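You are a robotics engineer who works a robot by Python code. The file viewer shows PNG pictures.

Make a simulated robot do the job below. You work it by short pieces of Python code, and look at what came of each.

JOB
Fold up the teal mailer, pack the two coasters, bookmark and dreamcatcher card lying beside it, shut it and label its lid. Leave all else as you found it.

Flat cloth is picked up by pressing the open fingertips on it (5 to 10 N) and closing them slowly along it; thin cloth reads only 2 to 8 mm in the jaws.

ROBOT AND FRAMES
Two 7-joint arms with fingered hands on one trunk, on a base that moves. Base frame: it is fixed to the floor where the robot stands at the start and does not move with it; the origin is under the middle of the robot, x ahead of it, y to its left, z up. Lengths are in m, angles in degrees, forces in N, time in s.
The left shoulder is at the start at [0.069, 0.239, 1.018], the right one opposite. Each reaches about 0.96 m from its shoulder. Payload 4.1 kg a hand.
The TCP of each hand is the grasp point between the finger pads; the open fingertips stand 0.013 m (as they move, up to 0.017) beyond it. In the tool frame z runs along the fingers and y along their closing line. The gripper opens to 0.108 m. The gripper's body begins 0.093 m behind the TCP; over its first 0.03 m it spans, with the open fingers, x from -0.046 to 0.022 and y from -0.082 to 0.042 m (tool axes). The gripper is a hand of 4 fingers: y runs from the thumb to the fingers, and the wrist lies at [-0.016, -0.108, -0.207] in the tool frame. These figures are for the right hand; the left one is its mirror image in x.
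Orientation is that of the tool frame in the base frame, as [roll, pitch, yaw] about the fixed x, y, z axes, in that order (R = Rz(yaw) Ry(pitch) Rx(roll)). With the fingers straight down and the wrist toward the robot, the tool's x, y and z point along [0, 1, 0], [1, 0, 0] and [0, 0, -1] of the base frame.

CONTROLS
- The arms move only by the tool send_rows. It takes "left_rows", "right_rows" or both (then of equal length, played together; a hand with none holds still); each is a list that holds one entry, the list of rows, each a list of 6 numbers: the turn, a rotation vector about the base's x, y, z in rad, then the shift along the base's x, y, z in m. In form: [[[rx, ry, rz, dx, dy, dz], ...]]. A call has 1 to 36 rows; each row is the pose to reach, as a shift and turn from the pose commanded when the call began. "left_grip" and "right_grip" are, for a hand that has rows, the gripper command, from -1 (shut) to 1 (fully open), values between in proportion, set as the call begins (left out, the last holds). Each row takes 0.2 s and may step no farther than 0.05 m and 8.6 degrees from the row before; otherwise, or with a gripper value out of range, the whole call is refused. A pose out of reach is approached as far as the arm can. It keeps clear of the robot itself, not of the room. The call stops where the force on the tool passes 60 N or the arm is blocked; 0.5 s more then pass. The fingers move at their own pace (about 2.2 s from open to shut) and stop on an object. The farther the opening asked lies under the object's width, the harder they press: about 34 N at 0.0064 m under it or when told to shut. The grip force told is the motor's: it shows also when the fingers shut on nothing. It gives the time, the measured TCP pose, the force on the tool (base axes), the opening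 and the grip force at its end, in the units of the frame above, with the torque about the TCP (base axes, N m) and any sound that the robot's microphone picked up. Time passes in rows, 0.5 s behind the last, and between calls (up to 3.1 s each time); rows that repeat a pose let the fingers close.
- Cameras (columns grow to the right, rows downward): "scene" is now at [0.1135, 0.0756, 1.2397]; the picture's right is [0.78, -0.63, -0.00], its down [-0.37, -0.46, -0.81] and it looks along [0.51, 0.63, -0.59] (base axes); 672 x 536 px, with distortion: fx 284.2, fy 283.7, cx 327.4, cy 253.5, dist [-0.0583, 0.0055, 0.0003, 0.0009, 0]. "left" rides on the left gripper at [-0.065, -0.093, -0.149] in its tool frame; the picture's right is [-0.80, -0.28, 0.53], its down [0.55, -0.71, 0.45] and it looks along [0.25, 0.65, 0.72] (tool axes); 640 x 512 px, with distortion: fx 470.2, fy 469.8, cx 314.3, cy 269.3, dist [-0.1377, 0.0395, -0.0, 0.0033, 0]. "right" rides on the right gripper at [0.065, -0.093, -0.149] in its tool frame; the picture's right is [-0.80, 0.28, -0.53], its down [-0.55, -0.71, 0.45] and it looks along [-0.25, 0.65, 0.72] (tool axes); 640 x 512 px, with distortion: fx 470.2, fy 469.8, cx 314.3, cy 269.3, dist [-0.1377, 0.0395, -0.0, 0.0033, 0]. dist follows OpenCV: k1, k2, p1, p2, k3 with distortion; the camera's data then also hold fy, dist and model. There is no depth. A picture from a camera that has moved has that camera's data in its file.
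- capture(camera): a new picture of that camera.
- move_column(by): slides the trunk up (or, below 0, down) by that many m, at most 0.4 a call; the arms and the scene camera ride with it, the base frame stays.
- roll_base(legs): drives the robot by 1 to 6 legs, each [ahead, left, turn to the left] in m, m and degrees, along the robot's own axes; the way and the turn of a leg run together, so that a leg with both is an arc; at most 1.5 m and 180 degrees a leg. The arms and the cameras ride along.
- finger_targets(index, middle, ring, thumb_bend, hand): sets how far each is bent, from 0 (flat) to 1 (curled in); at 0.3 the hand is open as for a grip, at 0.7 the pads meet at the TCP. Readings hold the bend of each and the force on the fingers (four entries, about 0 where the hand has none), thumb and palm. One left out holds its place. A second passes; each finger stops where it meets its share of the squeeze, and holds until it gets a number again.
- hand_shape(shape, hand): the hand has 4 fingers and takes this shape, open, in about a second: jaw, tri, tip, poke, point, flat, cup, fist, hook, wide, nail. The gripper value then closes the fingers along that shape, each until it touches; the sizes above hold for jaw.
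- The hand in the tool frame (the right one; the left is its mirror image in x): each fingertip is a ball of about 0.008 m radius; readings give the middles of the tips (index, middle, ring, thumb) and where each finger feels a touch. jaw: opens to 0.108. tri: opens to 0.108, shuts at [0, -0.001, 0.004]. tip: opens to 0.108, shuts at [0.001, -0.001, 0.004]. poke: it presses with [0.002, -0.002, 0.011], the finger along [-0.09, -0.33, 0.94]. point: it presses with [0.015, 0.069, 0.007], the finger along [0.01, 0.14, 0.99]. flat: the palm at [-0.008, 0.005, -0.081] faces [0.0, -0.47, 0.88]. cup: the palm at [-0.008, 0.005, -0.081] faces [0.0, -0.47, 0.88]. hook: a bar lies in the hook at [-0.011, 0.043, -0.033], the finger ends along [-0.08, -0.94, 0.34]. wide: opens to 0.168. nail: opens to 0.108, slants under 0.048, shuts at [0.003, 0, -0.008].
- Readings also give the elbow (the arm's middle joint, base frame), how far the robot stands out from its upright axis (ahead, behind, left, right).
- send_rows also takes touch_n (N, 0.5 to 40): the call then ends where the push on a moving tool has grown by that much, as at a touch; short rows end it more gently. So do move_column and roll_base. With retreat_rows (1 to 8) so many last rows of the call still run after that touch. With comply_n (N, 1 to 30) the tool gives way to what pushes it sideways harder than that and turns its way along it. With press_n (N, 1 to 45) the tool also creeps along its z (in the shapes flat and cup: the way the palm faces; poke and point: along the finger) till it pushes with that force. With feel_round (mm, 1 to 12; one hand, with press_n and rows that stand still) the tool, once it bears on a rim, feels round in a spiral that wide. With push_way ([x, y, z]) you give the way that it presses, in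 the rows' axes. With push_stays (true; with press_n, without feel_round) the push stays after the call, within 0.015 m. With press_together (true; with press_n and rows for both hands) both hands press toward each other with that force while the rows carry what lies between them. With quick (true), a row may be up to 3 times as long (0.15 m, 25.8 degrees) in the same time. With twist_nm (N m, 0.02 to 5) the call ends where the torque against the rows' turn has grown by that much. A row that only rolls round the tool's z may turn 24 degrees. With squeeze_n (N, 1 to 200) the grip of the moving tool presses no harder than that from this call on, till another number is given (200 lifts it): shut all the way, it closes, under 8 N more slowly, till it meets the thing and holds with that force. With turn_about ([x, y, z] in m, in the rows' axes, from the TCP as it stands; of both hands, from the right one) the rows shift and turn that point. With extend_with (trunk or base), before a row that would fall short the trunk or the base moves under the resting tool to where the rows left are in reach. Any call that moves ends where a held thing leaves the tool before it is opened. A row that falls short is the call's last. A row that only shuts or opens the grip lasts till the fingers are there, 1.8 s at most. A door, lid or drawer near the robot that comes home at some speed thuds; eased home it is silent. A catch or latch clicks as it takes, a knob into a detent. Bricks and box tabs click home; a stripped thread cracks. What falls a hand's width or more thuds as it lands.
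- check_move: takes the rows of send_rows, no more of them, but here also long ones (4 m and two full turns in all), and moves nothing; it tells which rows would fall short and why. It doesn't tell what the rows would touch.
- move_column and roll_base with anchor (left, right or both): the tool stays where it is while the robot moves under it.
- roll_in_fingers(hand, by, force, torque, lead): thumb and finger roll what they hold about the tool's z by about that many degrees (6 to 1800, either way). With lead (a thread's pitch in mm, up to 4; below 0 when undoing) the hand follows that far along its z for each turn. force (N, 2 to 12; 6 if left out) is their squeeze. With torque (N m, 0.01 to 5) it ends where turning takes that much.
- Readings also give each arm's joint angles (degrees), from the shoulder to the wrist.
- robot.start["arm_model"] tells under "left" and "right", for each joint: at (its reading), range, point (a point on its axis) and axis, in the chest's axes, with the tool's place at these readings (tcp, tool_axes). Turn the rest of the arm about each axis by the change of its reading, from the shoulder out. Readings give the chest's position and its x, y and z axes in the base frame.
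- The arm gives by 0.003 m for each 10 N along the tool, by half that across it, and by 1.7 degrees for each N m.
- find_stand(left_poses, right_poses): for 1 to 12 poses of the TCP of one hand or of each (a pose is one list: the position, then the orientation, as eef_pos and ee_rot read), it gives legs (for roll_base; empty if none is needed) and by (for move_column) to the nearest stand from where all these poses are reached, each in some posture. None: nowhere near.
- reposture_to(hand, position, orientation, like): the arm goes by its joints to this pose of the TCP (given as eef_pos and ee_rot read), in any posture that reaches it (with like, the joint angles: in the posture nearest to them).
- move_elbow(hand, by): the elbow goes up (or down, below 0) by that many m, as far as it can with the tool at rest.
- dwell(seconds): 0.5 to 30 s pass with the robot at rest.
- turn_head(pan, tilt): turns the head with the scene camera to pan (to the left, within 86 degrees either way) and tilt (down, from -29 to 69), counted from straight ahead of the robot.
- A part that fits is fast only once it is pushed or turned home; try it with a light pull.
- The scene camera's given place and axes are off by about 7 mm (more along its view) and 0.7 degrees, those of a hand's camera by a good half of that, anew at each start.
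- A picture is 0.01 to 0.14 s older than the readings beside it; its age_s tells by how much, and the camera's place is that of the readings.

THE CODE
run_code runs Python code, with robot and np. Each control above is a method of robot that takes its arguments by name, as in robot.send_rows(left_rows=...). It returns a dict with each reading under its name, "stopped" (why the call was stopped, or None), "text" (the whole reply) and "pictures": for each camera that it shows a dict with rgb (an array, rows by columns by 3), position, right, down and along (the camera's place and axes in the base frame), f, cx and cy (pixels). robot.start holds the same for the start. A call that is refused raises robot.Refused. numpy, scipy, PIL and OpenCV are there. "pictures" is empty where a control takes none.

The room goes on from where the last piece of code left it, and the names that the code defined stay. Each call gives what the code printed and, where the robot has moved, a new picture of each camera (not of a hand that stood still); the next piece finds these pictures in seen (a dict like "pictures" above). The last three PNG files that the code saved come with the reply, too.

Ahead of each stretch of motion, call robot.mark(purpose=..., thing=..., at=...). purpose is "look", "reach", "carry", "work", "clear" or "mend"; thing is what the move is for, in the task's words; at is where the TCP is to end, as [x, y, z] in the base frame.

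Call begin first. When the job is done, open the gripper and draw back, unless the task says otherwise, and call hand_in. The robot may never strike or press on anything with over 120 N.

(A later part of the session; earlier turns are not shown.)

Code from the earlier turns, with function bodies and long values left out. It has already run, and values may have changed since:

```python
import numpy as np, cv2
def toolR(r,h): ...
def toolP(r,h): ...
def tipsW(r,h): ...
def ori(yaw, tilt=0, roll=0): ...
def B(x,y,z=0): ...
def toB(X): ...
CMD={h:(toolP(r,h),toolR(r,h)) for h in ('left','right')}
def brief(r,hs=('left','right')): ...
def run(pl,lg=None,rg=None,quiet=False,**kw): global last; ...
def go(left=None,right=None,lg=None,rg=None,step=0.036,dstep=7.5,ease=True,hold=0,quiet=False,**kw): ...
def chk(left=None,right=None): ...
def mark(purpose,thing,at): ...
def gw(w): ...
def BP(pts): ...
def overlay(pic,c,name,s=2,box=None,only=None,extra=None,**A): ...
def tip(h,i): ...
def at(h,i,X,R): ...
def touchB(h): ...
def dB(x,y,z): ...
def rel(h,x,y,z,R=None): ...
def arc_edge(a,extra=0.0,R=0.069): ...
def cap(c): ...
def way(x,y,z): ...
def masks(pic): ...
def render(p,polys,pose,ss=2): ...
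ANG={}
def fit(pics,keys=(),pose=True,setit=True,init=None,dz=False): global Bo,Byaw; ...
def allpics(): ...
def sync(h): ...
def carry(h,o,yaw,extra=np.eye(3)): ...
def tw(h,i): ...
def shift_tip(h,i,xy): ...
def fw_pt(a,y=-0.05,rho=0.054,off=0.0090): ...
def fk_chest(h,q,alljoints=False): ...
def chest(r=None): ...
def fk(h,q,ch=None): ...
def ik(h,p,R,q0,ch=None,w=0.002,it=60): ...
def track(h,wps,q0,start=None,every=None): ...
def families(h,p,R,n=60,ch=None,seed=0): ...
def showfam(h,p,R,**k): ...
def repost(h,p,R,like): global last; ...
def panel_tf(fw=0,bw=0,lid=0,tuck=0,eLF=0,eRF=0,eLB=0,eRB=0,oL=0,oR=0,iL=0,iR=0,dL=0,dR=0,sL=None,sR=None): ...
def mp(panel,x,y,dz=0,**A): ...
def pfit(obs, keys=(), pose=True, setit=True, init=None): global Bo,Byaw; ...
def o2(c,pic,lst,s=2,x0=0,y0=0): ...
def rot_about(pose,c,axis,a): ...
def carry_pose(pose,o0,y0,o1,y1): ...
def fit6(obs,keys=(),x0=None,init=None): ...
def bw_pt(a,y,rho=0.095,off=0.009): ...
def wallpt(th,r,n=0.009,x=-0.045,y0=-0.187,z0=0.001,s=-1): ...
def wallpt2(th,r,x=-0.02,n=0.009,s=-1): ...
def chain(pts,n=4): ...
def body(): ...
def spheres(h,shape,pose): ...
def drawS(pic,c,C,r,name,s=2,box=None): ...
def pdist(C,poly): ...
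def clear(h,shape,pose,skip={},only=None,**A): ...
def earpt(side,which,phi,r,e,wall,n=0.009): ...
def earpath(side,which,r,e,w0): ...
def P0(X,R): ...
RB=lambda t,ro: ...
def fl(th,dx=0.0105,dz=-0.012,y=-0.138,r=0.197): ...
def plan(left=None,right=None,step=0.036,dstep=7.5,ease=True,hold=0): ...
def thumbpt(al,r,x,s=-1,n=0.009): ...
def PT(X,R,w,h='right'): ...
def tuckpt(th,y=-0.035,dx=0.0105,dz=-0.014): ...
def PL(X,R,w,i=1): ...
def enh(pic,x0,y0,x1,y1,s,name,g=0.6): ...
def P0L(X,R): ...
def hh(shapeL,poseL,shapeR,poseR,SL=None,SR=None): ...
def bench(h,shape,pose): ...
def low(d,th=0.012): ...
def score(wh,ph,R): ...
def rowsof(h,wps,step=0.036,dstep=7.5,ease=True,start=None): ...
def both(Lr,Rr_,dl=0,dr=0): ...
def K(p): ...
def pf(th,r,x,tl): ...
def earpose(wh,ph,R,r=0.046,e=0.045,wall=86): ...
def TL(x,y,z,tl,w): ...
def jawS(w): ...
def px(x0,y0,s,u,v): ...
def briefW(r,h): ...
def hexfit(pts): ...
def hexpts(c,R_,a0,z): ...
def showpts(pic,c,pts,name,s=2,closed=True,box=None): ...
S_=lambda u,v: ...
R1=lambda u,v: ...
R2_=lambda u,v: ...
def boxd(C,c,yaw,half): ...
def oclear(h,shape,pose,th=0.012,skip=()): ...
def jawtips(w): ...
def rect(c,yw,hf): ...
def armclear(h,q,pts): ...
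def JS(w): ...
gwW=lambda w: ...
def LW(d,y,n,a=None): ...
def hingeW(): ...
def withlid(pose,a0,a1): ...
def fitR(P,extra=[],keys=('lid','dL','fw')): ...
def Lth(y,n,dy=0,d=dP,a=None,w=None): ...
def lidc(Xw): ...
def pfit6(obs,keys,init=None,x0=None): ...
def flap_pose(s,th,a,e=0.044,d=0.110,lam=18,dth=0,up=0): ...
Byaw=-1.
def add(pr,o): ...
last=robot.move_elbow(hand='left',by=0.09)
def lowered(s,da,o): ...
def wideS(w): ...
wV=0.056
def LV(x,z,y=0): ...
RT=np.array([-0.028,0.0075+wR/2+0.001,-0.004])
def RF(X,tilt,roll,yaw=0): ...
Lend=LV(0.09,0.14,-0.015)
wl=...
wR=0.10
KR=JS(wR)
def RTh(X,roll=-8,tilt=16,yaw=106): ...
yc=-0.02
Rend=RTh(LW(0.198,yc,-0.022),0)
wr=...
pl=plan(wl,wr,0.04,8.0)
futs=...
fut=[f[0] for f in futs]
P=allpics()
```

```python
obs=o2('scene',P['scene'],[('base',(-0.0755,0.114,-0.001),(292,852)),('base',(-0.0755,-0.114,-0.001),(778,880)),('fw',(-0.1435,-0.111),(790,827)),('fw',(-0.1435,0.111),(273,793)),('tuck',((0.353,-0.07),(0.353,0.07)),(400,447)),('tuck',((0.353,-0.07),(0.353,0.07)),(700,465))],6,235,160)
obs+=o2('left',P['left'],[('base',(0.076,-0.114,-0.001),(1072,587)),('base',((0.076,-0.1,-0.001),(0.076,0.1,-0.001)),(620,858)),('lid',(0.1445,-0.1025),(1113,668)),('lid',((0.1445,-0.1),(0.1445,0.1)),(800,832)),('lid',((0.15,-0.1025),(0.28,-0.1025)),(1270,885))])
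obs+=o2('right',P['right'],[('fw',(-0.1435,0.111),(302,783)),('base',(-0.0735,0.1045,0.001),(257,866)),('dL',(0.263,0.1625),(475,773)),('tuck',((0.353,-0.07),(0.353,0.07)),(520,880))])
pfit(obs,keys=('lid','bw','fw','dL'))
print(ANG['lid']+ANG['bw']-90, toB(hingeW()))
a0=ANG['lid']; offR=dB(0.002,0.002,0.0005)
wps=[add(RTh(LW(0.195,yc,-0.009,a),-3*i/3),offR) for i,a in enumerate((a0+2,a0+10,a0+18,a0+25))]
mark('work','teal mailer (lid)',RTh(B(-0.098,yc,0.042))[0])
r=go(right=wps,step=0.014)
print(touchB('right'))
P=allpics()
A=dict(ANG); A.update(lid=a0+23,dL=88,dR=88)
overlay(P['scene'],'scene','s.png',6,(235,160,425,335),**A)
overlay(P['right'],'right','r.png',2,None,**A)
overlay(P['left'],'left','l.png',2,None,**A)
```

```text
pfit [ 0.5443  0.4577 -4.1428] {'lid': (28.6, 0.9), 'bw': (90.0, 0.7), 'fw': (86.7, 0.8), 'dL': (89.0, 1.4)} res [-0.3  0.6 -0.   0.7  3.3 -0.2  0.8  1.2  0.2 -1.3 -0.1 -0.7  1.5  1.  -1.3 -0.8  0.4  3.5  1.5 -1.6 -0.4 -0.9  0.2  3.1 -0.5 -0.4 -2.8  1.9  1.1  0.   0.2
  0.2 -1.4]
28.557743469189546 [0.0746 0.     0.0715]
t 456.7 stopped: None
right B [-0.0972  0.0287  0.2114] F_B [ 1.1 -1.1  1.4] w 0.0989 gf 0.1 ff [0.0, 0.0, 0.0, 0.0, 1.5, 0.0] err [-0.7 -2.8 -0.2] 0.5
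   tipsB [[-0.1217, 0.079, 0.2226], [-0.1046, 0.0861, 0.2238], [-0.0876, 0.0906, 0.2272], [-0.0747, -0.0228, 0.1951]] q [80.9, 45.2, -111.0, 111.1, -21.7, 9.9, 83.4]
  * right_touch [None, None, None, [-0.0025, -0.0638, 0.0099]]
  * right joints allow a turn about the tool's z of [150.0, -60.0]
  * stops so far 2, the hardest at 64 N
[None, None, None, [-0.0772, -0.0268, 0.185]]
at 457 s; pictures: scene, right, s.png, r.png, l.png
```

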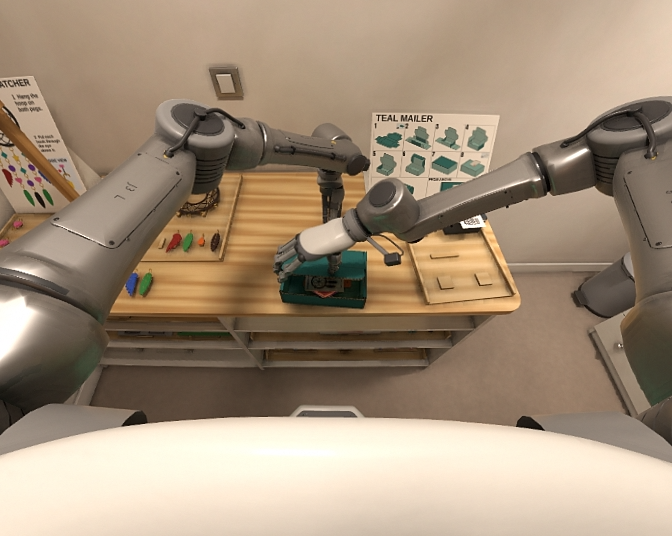

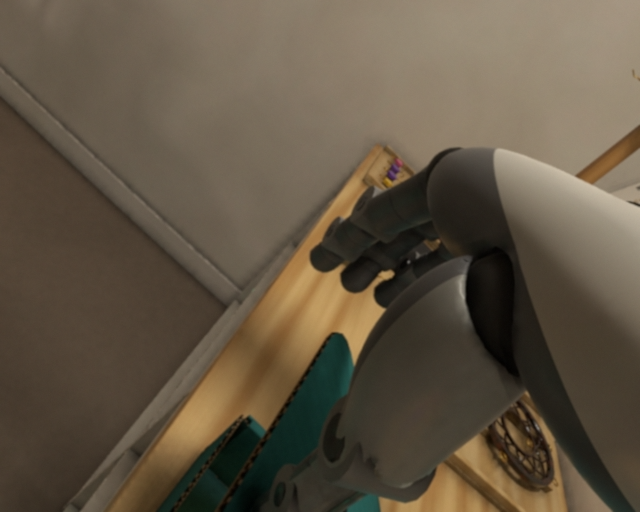

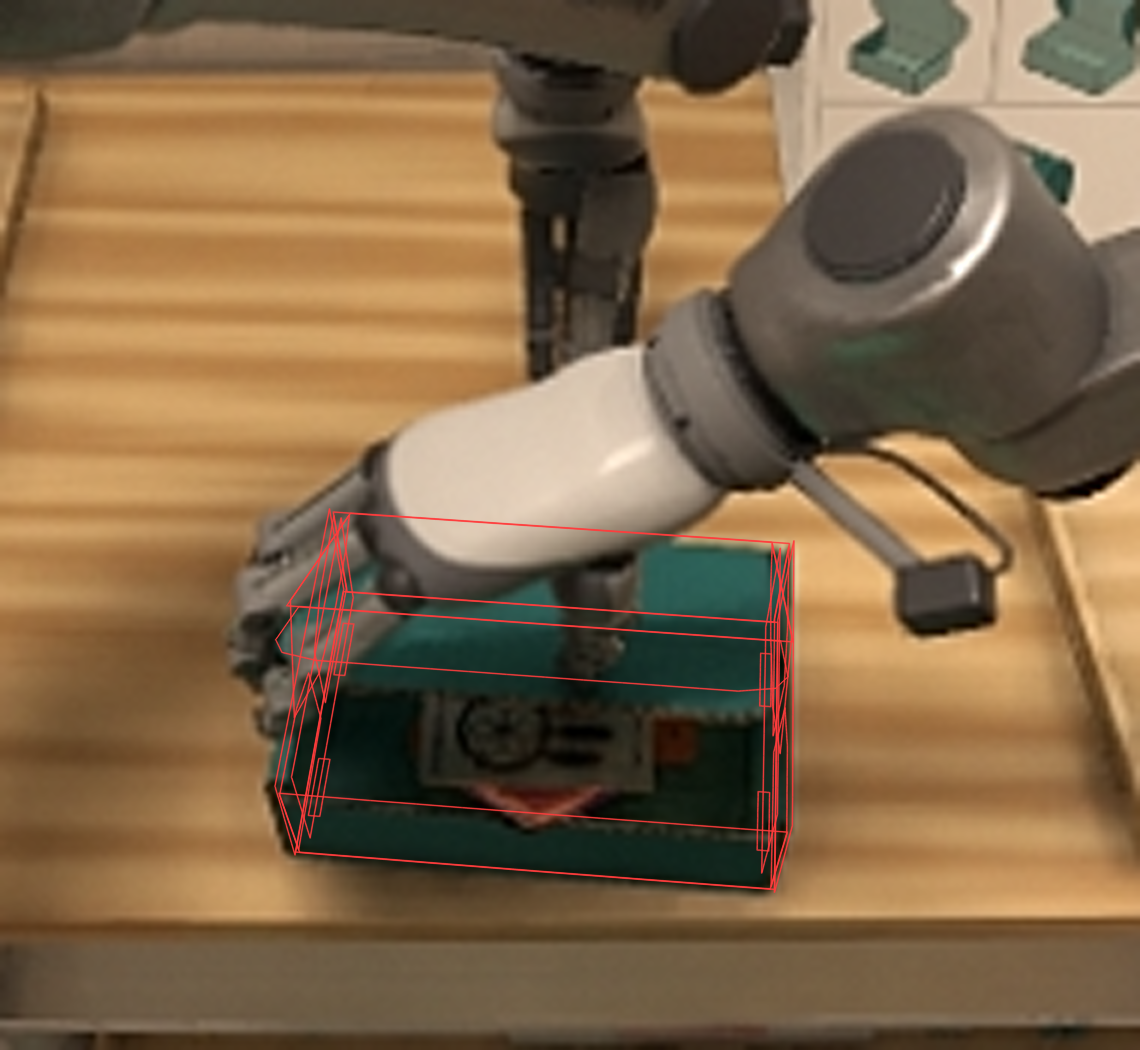

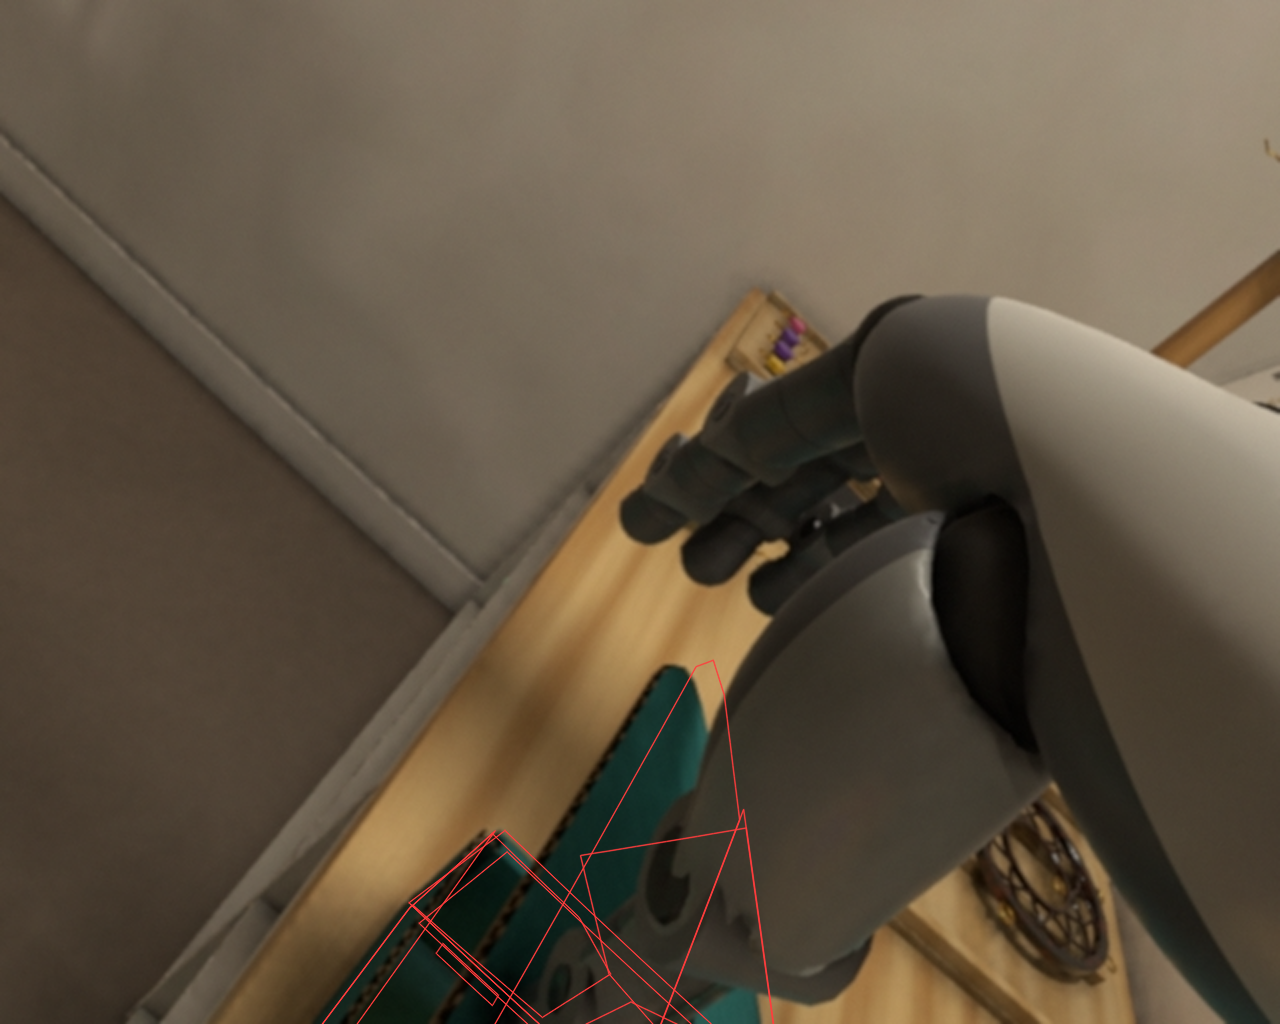

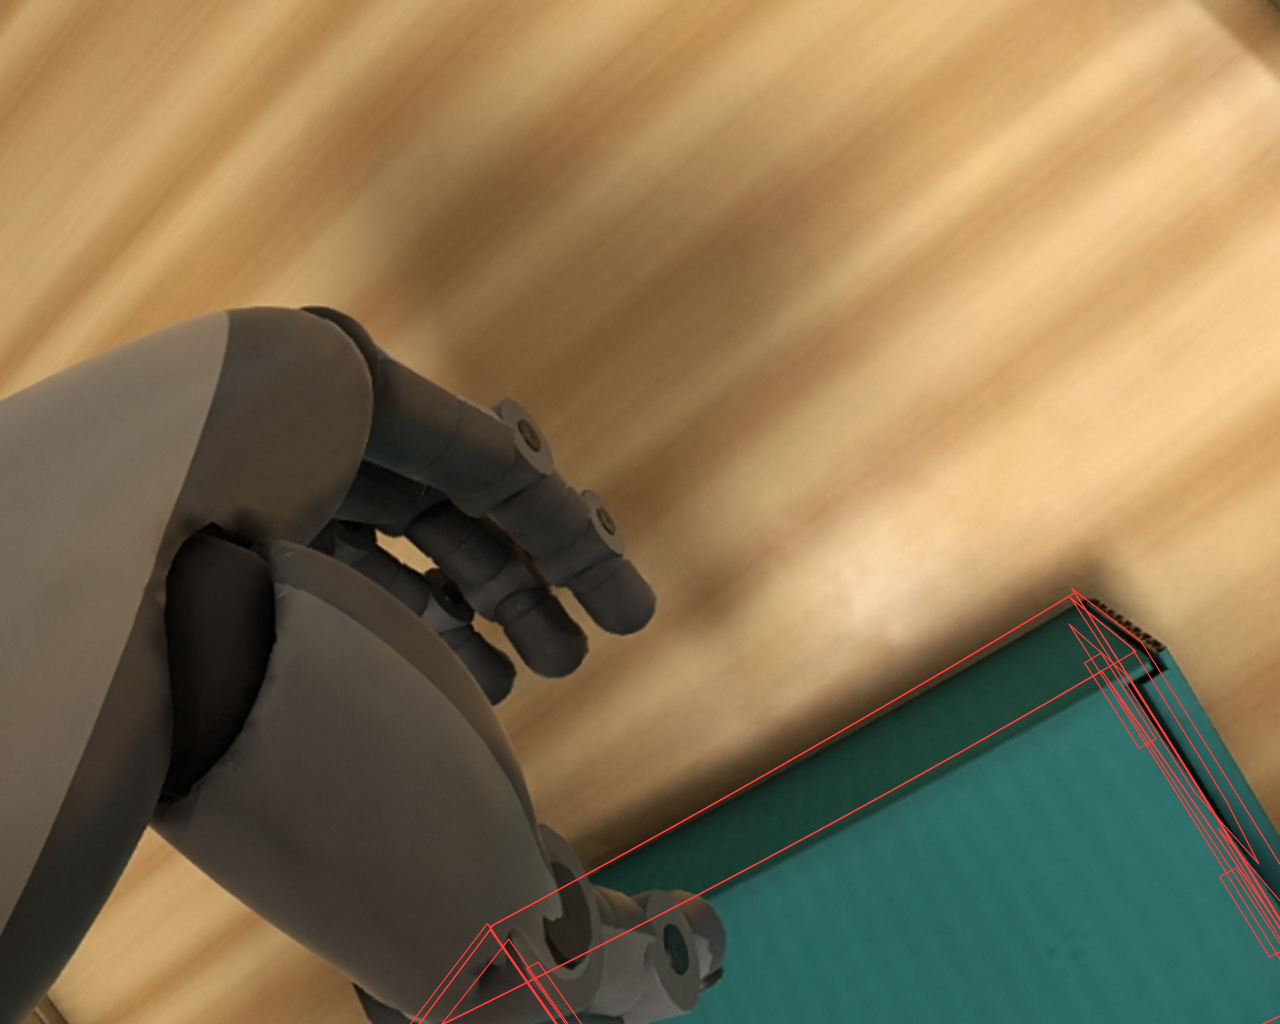

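```python
offR=dB(0.0005,0.002,0.0)
wr=[add(RTh(LW(0.192,yc,-0.009,a),r_),offR) for a,r_ in ((63,-4),(73,-6),(83,-7),(91,-8))]
wl=[LV(0.06,0.128,-0.015),LV(0.036,0.112,-0.015),LV(0.033,0.088,-0.015)]
r=go(left=wl,right=wr,step=0.015)
print(touchB('right'),touchB('left'))
P=allpics()
A=dict(ANG); A.update(lid=88,dL=89,dR=89,tuck=8)
overlay(P['scene'],'scene','s.png',6,(235,180,425,345),**A)
overlay(P['right'],'right','r.png',2,None,**A)
overlay(P['left'],'left','l.png',2,None,**A)
```

```text
t 459.8 stopped: None
left B [ 0.0609 -0.0198  0.0684] F_B [-0.1 -0.4  1.5] w 0.0536 gf 0.1 ff [0.0, 0.0, 0.0, 0.0, 0.1, 0.1] err [-1.1 -2.2  0.4] 0.4
   tipsB [[0.0852, -0.029, 0.0436], [0.0861, -0.0099, 0.0415], [0.0873, 0.0078, 0.0449], [0.0318, -0.0173, 0.0889]] q [82.3, 18.0, -107.3, 74.0, 96.0, -55.8, 67.3]
right B [-0.1404  0.0296  0.0942] F_B [-0.2  1.2  4.4] w 0.0971 gf 0.2 ff [0.1, 0.0, 0.1, 0.0, 4.3, 0.1] err [-0.4 -1.4  1. ] 0.9
   tipsB [[-0.1658, 0.0797, 0.1041], [-0.1489, 0.0868, 0.107], [-0.1323, 0.0912, 0.1119], [-0.1167, -0.02, 0.0782]] q [65.2, 39.9, -111.4, 107.1, -29.2, -0.2, 73.7]
  * right_touch [None, None, None, [-0.0025, -0.064, 0.0092]]
  * left joints allow a turn about the tool's z of [70.0, -60.0]
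  * right joints allow a turn about the tool's z of [160.0, -70.0]
  * stops so far 2, the hardest at 64 N
[None, None, None, [-0.118, -0.0257, 0.0693]] []
at 460 s; pictures: scene, right, left, s.png, r.png, l.png
```

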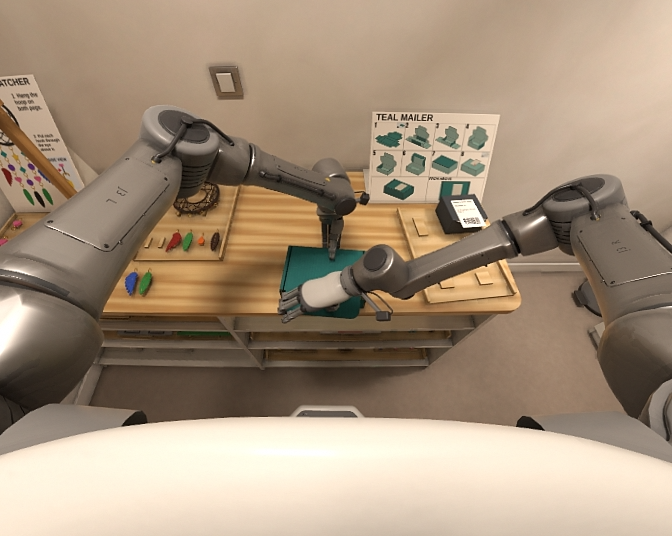

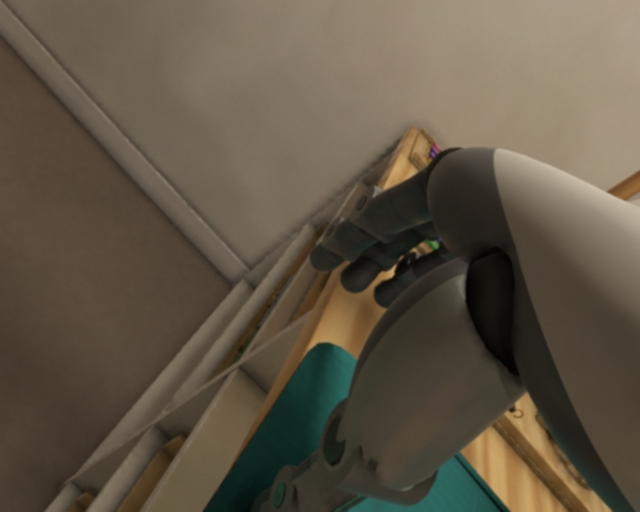

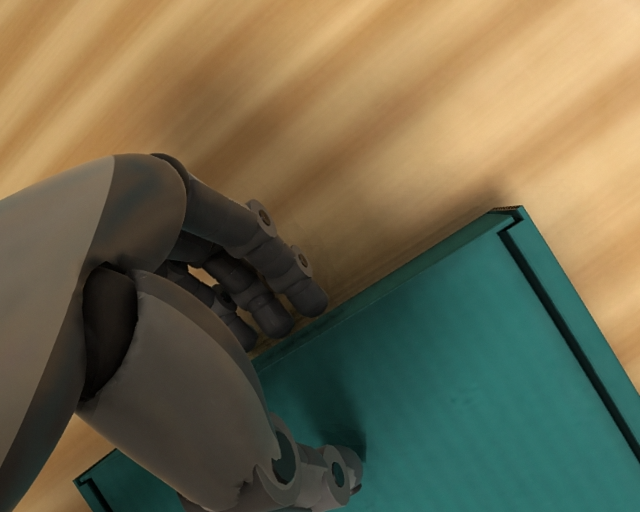

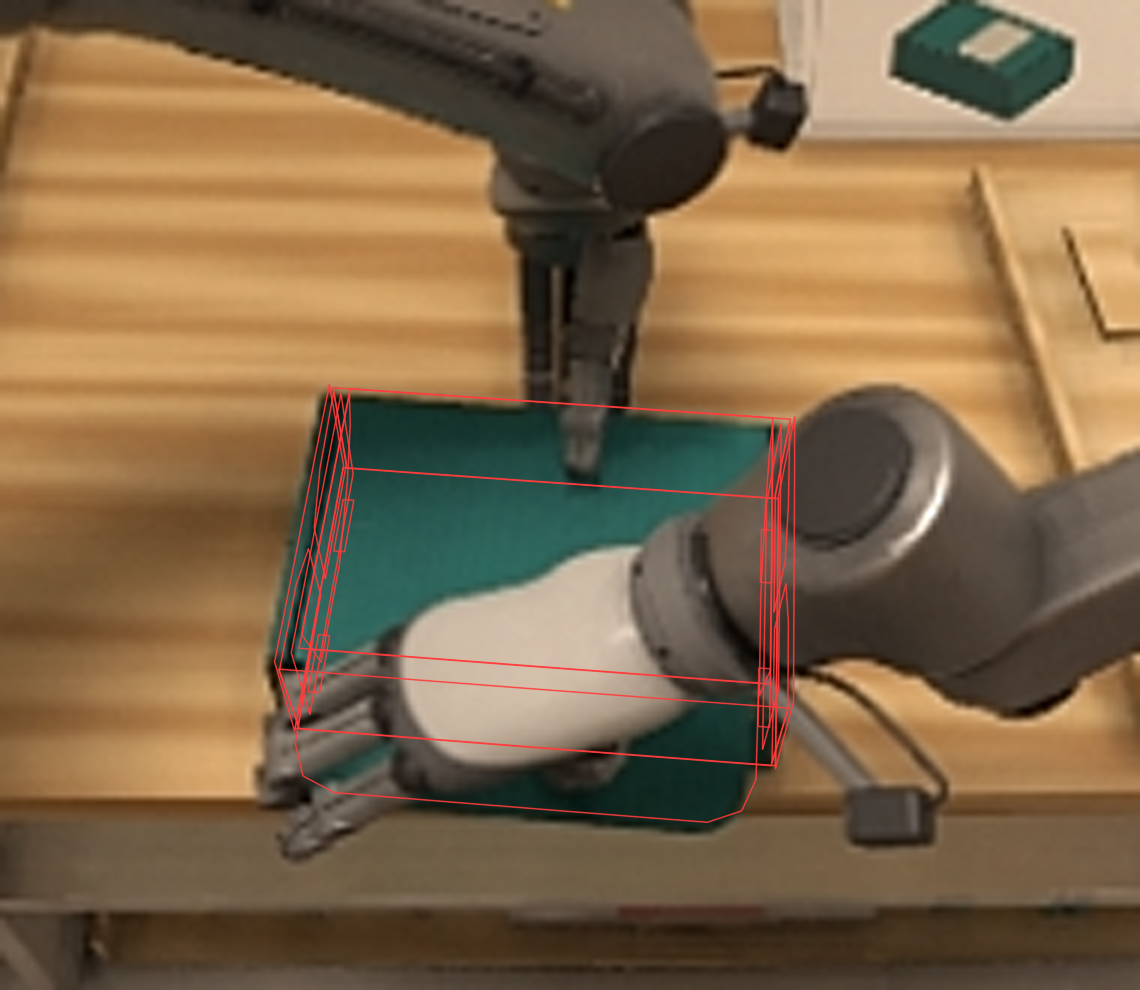

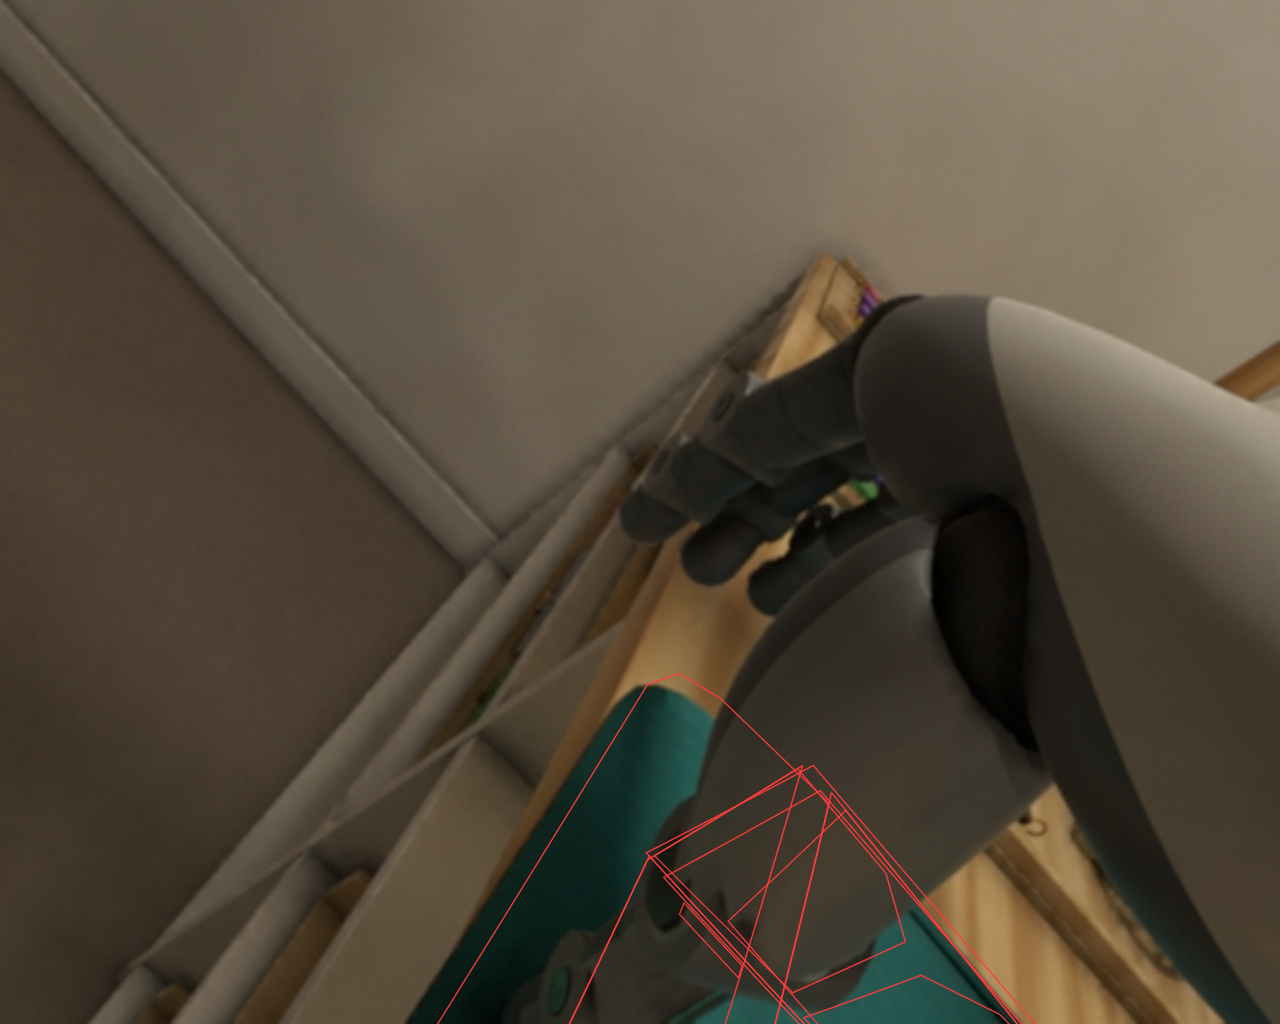

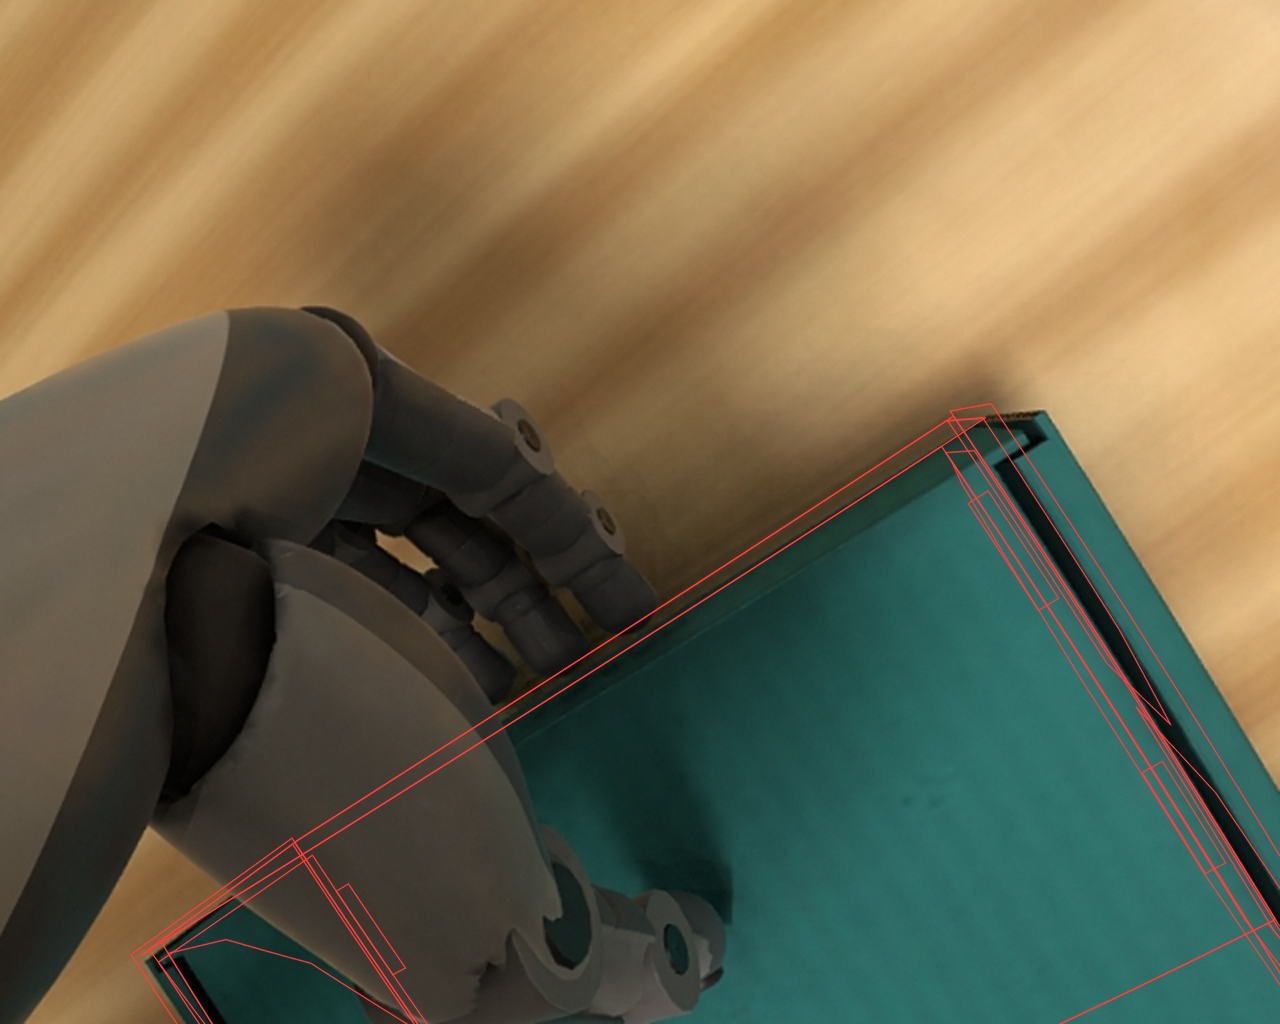

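```python
ANG.update(lid=89,dL=89,dR=89,tuck=8,bw=90)
obs=o2('left',P['left'],[('base',(0.076,-0.114,-0.001),(988,418)),('oR',(0.076,-0.1835,-0.001),(1045,411)),('lid',(0.1475,-0.1025,-0.001),(996,467)),('lid',((0.15,-0.1025,-0.001),(0.28,-0.1025,-0.001)),(1270,935)),('oL',(0.076,0.1835,-0.001),(146,962)),('lid',((0.1445,-0.1),(0.1445,0.1)),(600,697)),('base',((0.076,-0.1,-0.001),(0.076,0.1,-0.001)),(750,555))])
obs+=o2('scene',P['scene'],[('oL',(0.076,0.1835,-0.001),(322,395)),('oL',(-0.076,0.1835,-0.001),(268,660)),('lid',((0.1445,-0.1),(0.1445,0.1)),(720,424)),('tuck',((0.353,-0.07),(0.353,0.07)),(690,831)),('tuck',((0.353,-0.07),(0.353,0.07)),(420,813))],6,235,180)
obs+=o2('right',P['right'],[('tuck',((0.353,-0.07),(0.353,0.07)),(500,880)),('tuck',((0.353,-0.07),(0.353,0.07)),(590,738))])
o6,R6,a6=pfit6(obs,('lid','tuck'))
T=panel_tf(**a6)
Xt=toolP(last,'right')+toolR(last,'right')@np.array(last['right_touch'][3])
print('touch in tuck frame',(np.linalg.inv(T['tuck'])@np.r_[(Xt-o6)@R6,1])[:3]-[0.29,0,0.0015])
print('L tips in box frame',((tipsW(last,'left')-o6)@R6).round(4))
print(last['left_fingertips'])
```

```text
o [0.5396 0.454  0.8022] roll,pitch,yaw [-0.9  0.2] -4.8 {'lid': np.float64(95.6), 'tuck': np.float64(-11.5)} res [ 0.3 -0.7  0.1  1.2 -0.4 -0.1  1.6  0.7 -0.2 -0.1  0.1 -0.4 -0.5  0.3 -2.2 -2.5 -1.7 -2.2 -1.9  1.8 -0.6  1.5 -0.4  0.7 -0.4  0.3]
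touch in tuck frame [ 0.044  -0.024  -0.0045]
L tips in box frame [[ 0.0898 -0.0247  0.0416]
 [ 0.0905 -0.0055  0.0398]
 [ 0.0915  0.0122  0.0435]
 [ 0.036  -0.0143  0.0869]]
[[-0.0095, 0.0345, 0.0034], [0.0096, 0.0367, 0.0042], [0.0273, 0.0356, 0.0006], [0.0029, -0.0355, 0.0031]]
at 460 s; pictures: none, as the robot has not moved
```

```python
Bo=np.array([0.5412,0.4552]);Byaw=-4.6
RV=ori(Byaw,-40,0)
print(toB(tipsW(last,'right')[3]))
def arc(g,h,rad=0.043,off=0.0105):
    g=np.radians(g); return B(-0.071-rad*np.cos(g)-off*np.sin(g),yc,0.0715+h-rad*np.sin(g)+off*np.cos(g))
wr=[add(RTh(arc(g,h)),dB(0,0.002,-0.001)) for g,h in ((20,0.0),(35,0.001),(50,0.003),(64,0.006))]
wl=[LV(0.0335,0.088,-0.015)]
mark('work','teal mailer (tuck flap)',wr[-1][0])
Rr=rowsof('right',wr,0.009); Lr=rowsof('left',wl,0.002,ease=False)
r=run(both(Lr,Rr))
print(touchB('right'),touchB('left'))
P=allpics()
A=dict(ANG); A.update(lid=87,tuck=67,fw=89)
overlay(P['scene'],'scene','s.png',6,(235,180,425,345),**A)
overlay(P['right'],'right','r.png',2,None,**A)
overlay(P['left'],'left','l.png',2,None,**A)
```

```text
[-0.1137 -0.0182  0.0782]
t 461.5 stopped: None
left B [ 0.0621 -0.0185  0.0691] F_B [0.5 0.6 0.2] w 0.0562 gf 0.1 ff [0.9, 0.7, 0.1, 0.0, 0.0, 0.0] err [-0.3 -0.4  1.1] 0.5
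   tipsB [[0.0869, -0.0273, 0.0429], [0.0874, -0.0091, 0.0422], [0.0891, 0.0086, 0.0456], [0.033, -0.0154, 0.0897]] q [82.4, 17.6, -107.1, 73.9, 95.9, -56.1, 66.0]
right B [-0.1251  0.0301  0.058 ] F_B [-2.8  0.7  3.5] w 0.0987 gf 0.0 ff [0.0, 0.1, 0.1, 0.1, 5.4, 0.1] err [-2.7 -0.7 -0.3] 0.7
   tipsB [[-0.1503, 0.0803, 0.0681], [-0.1334, 0.0873, 0.0711], [-0.1168, 0.0916, 0.0761], [-0.1001, -0.0217, 0.0415]] q [59.8, 38.4, -108.3, 100.7, -29.3, 3.2, 70.4]
  * left_touch [[-0.0081, 0.0309, 0.009], [0.0096, 0.0311, 0.0088], None, None]
  * right_touch [None, None, None, [-0.0138, -0.0657, 0.008]]
  * left joints allow a turn about the tool's z of [70.0, -60.0]
  * right joints allow a turn about the tool's z of [160.0, -70.0]
  * stops so far 2, the hardest at 64 N
[None, None, None, [-0.0917, -0.024, 0.0351]] [[0.0798, -0.0268, 0.0423], [0.0802, -0.0091, 0.0423], None, None]
at 462 s; pictures: scene, right, left, s.png, r.png, l.png
```

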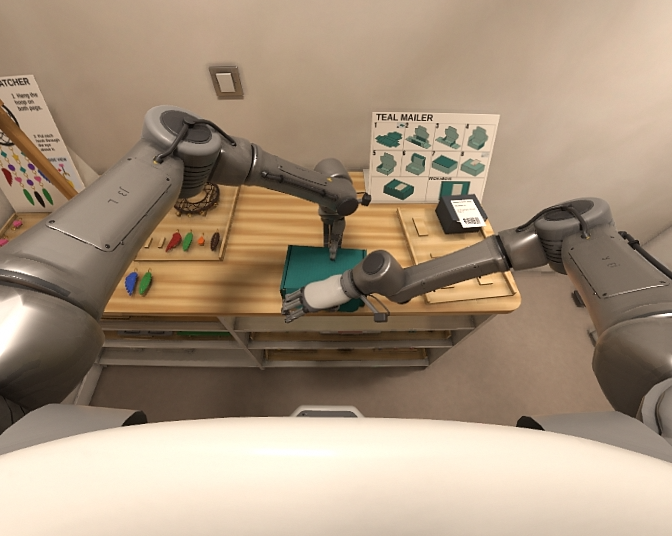

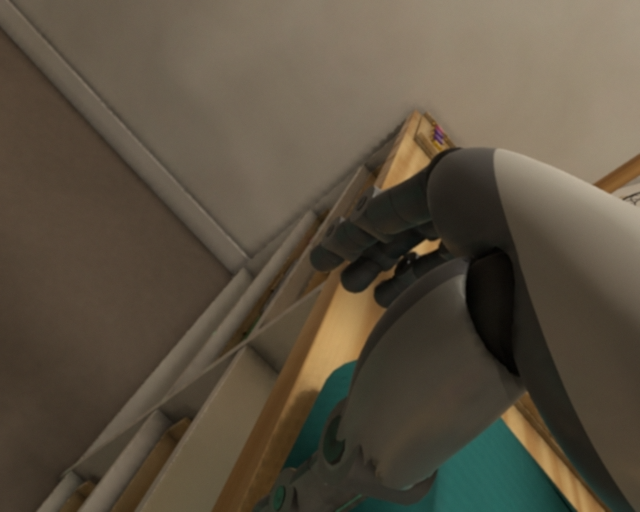

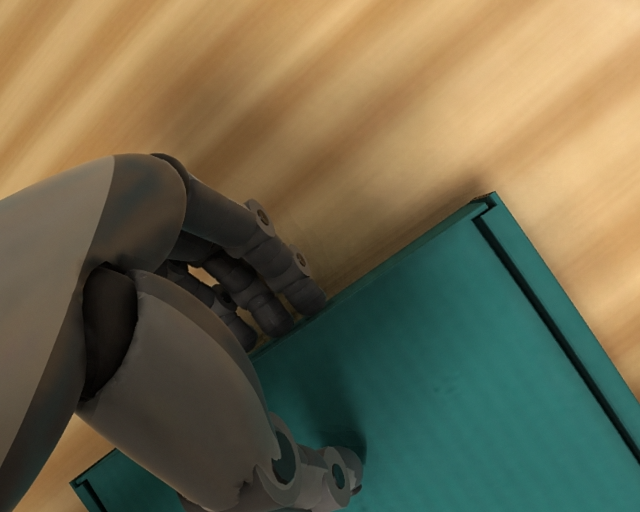

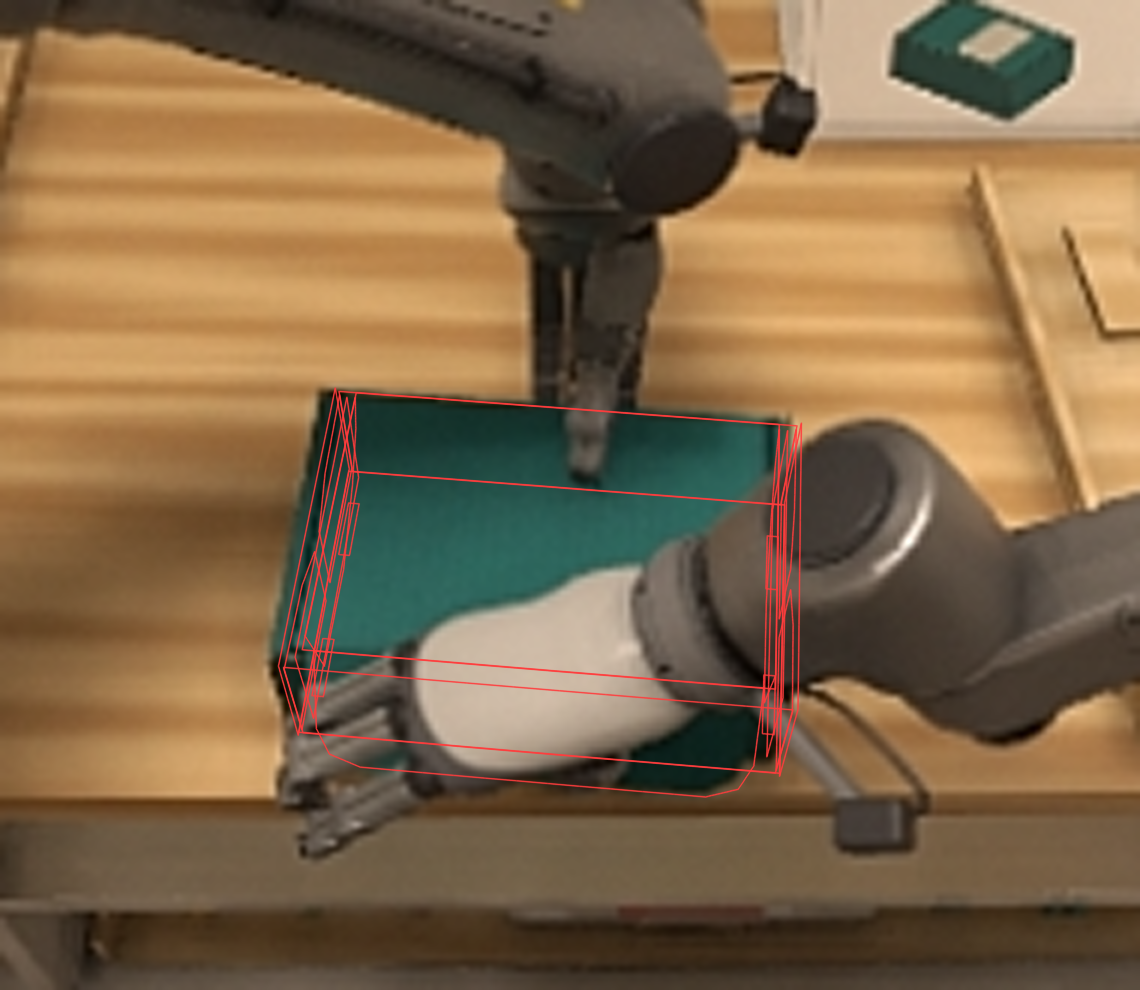

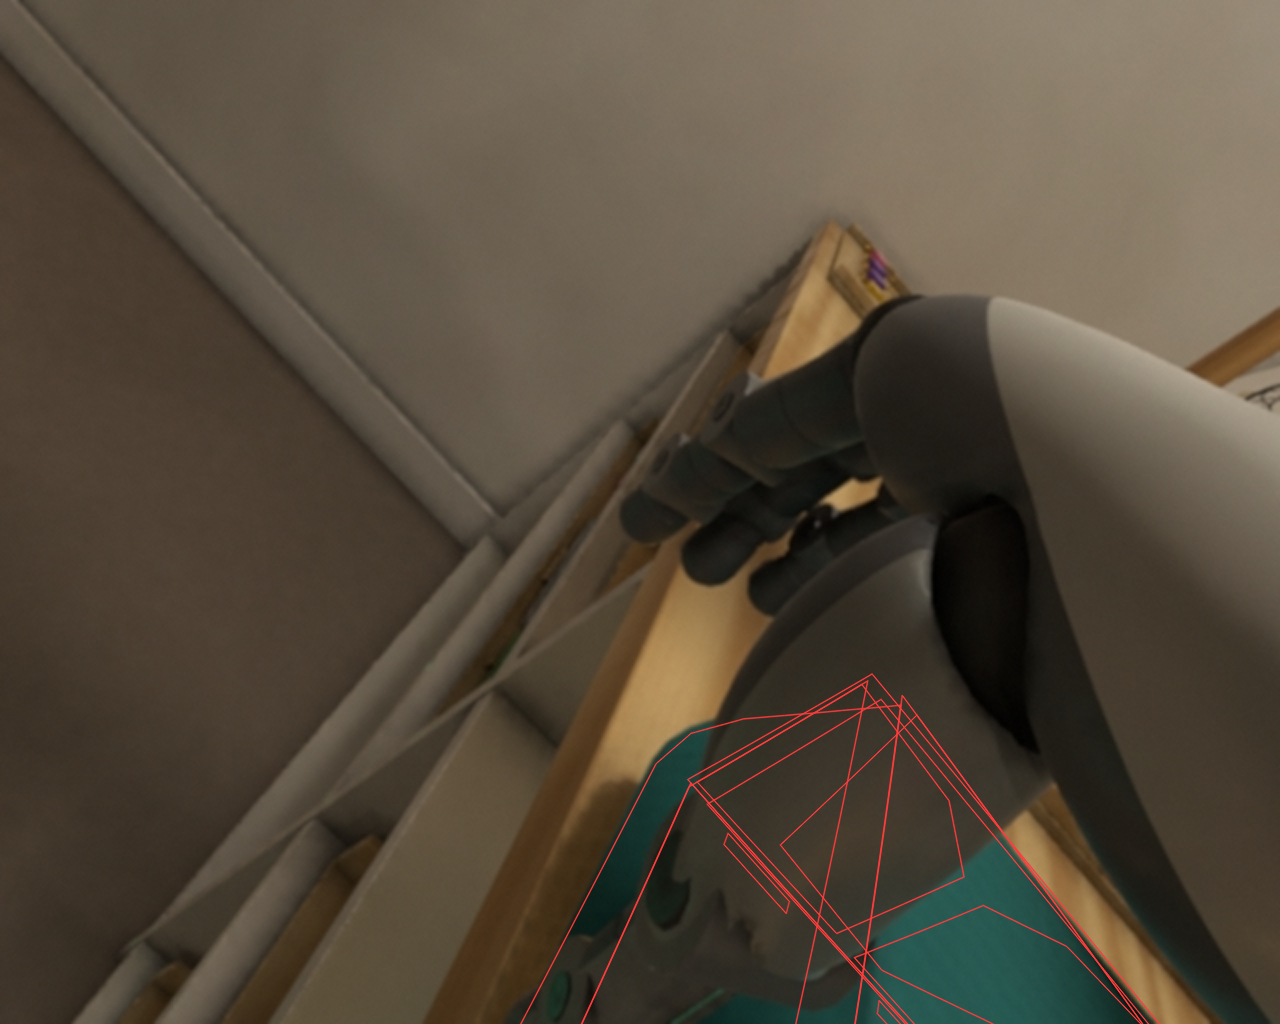

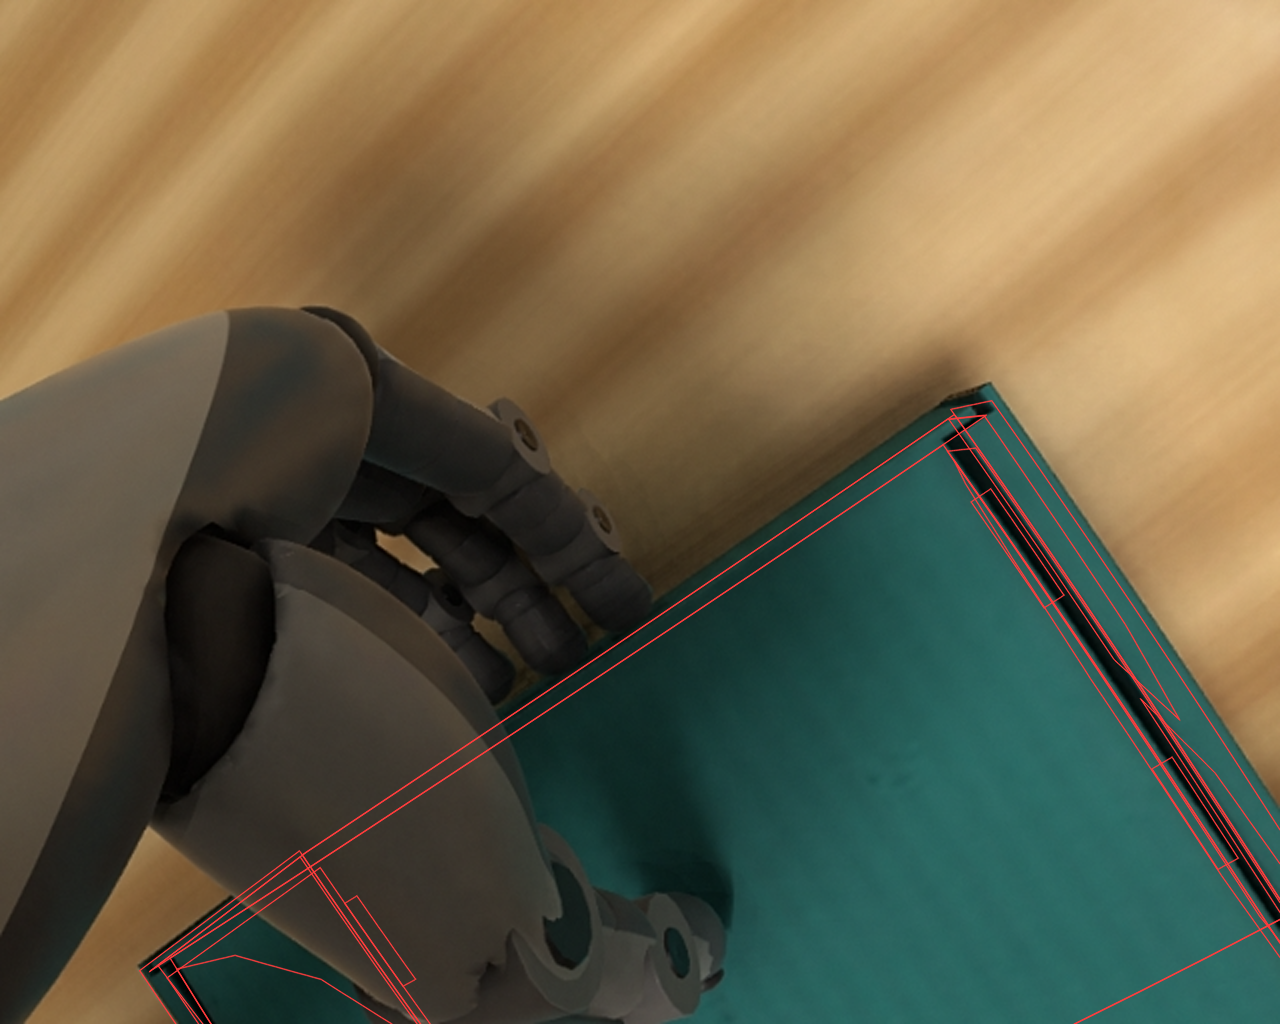

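```python
wr=[add(RTh(B(x,yc,z)),dB(0.002,0.002,0)) for x,z in ((-0.115,0.054),(-0.130,0.060),(-0.143,0.060))]
mark('work','teal mailer (tuck flap)',wr[-1][0])
r=go(right=wr,step=0.012)
print(touchB('right'),touchB('left')); brief(last,('left',))
P=allpics()
Bo=B(0.004,0.0015)[:2]; Byaw=-3.8
A=dict(ANG); A.update(lid=81,tuck=33,fw=87)
overlay(P['scene'],'scene','s.png',6,(235,180,425,345),**A)
overlay(P['right'],'right','r.png',2,None,**A)
overlay(P['left'],'left','l.png',2,None,**A)
```

```text
t 463.1 stopped: None
right B [-0.1643  0.0294  0.075 ] F_B [ 0.2 -1.2 -0.2] w 0.0999 gf 0.0 ff [0.1, 0.0, 0.0, 0.0, 0.0, 0.0] err [-0.3 -1.7 -0.9] 0.5
   tipsB [[-0.1896, 0.0794, 0.0855], [-0.1727, 0.0864, 0.0885], [-0.1561, 0.0907, 0.0935], [-0.1402, -0.0202, 0.0576]] q [61.6, 39.2, -112.1, 108.5, -30.3, -3.9, 71.7]
  * left_touch [[-0.0086, 0.0296, 0.0084], None, None, [0.0025, -0.0332, 0.0104]]
  * right joints allow a turn about the tool's z of [160.0, -190.0]
  * stops so far 2, the hardest at 64 N
[] [[0.0792, -0.0273, 0.0435], None, None, [0.0301, -0.0158, 0.0826]]
t 463.1 stopped: None
left B [ 0.0621 -0.0185  0.0691] F_B [1.1 0.1 0.5] w 0.0563 gf 0.0 ff [0.5, 0.1, 0.0, 0.0, 1.2, 0.0] err [-0.3 -0.4  1.1] 0.5
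   tipsB [[0.0866, -0.0276, 0.0427], [0.0874, -0.0091, 0.0422], [0.0891, 0.0086, 0.0456], [0.0327, -0.0141, 0.0904]] q [82.4, 17.6, -107.1, 73.9, 96.0, -56.2, 66.0]
  * left_touch [[-0.0086, 0.0296, 0.0084], None, None, [0.0025, -0.0332, 0.0104]]
  * right joints allow a turn about the tool's z of [160.0, -190.0]
  * stops so far 2, the hardest at 64 N
at 463 s; pictures: scene, right, s.png, r.png, l.png
```

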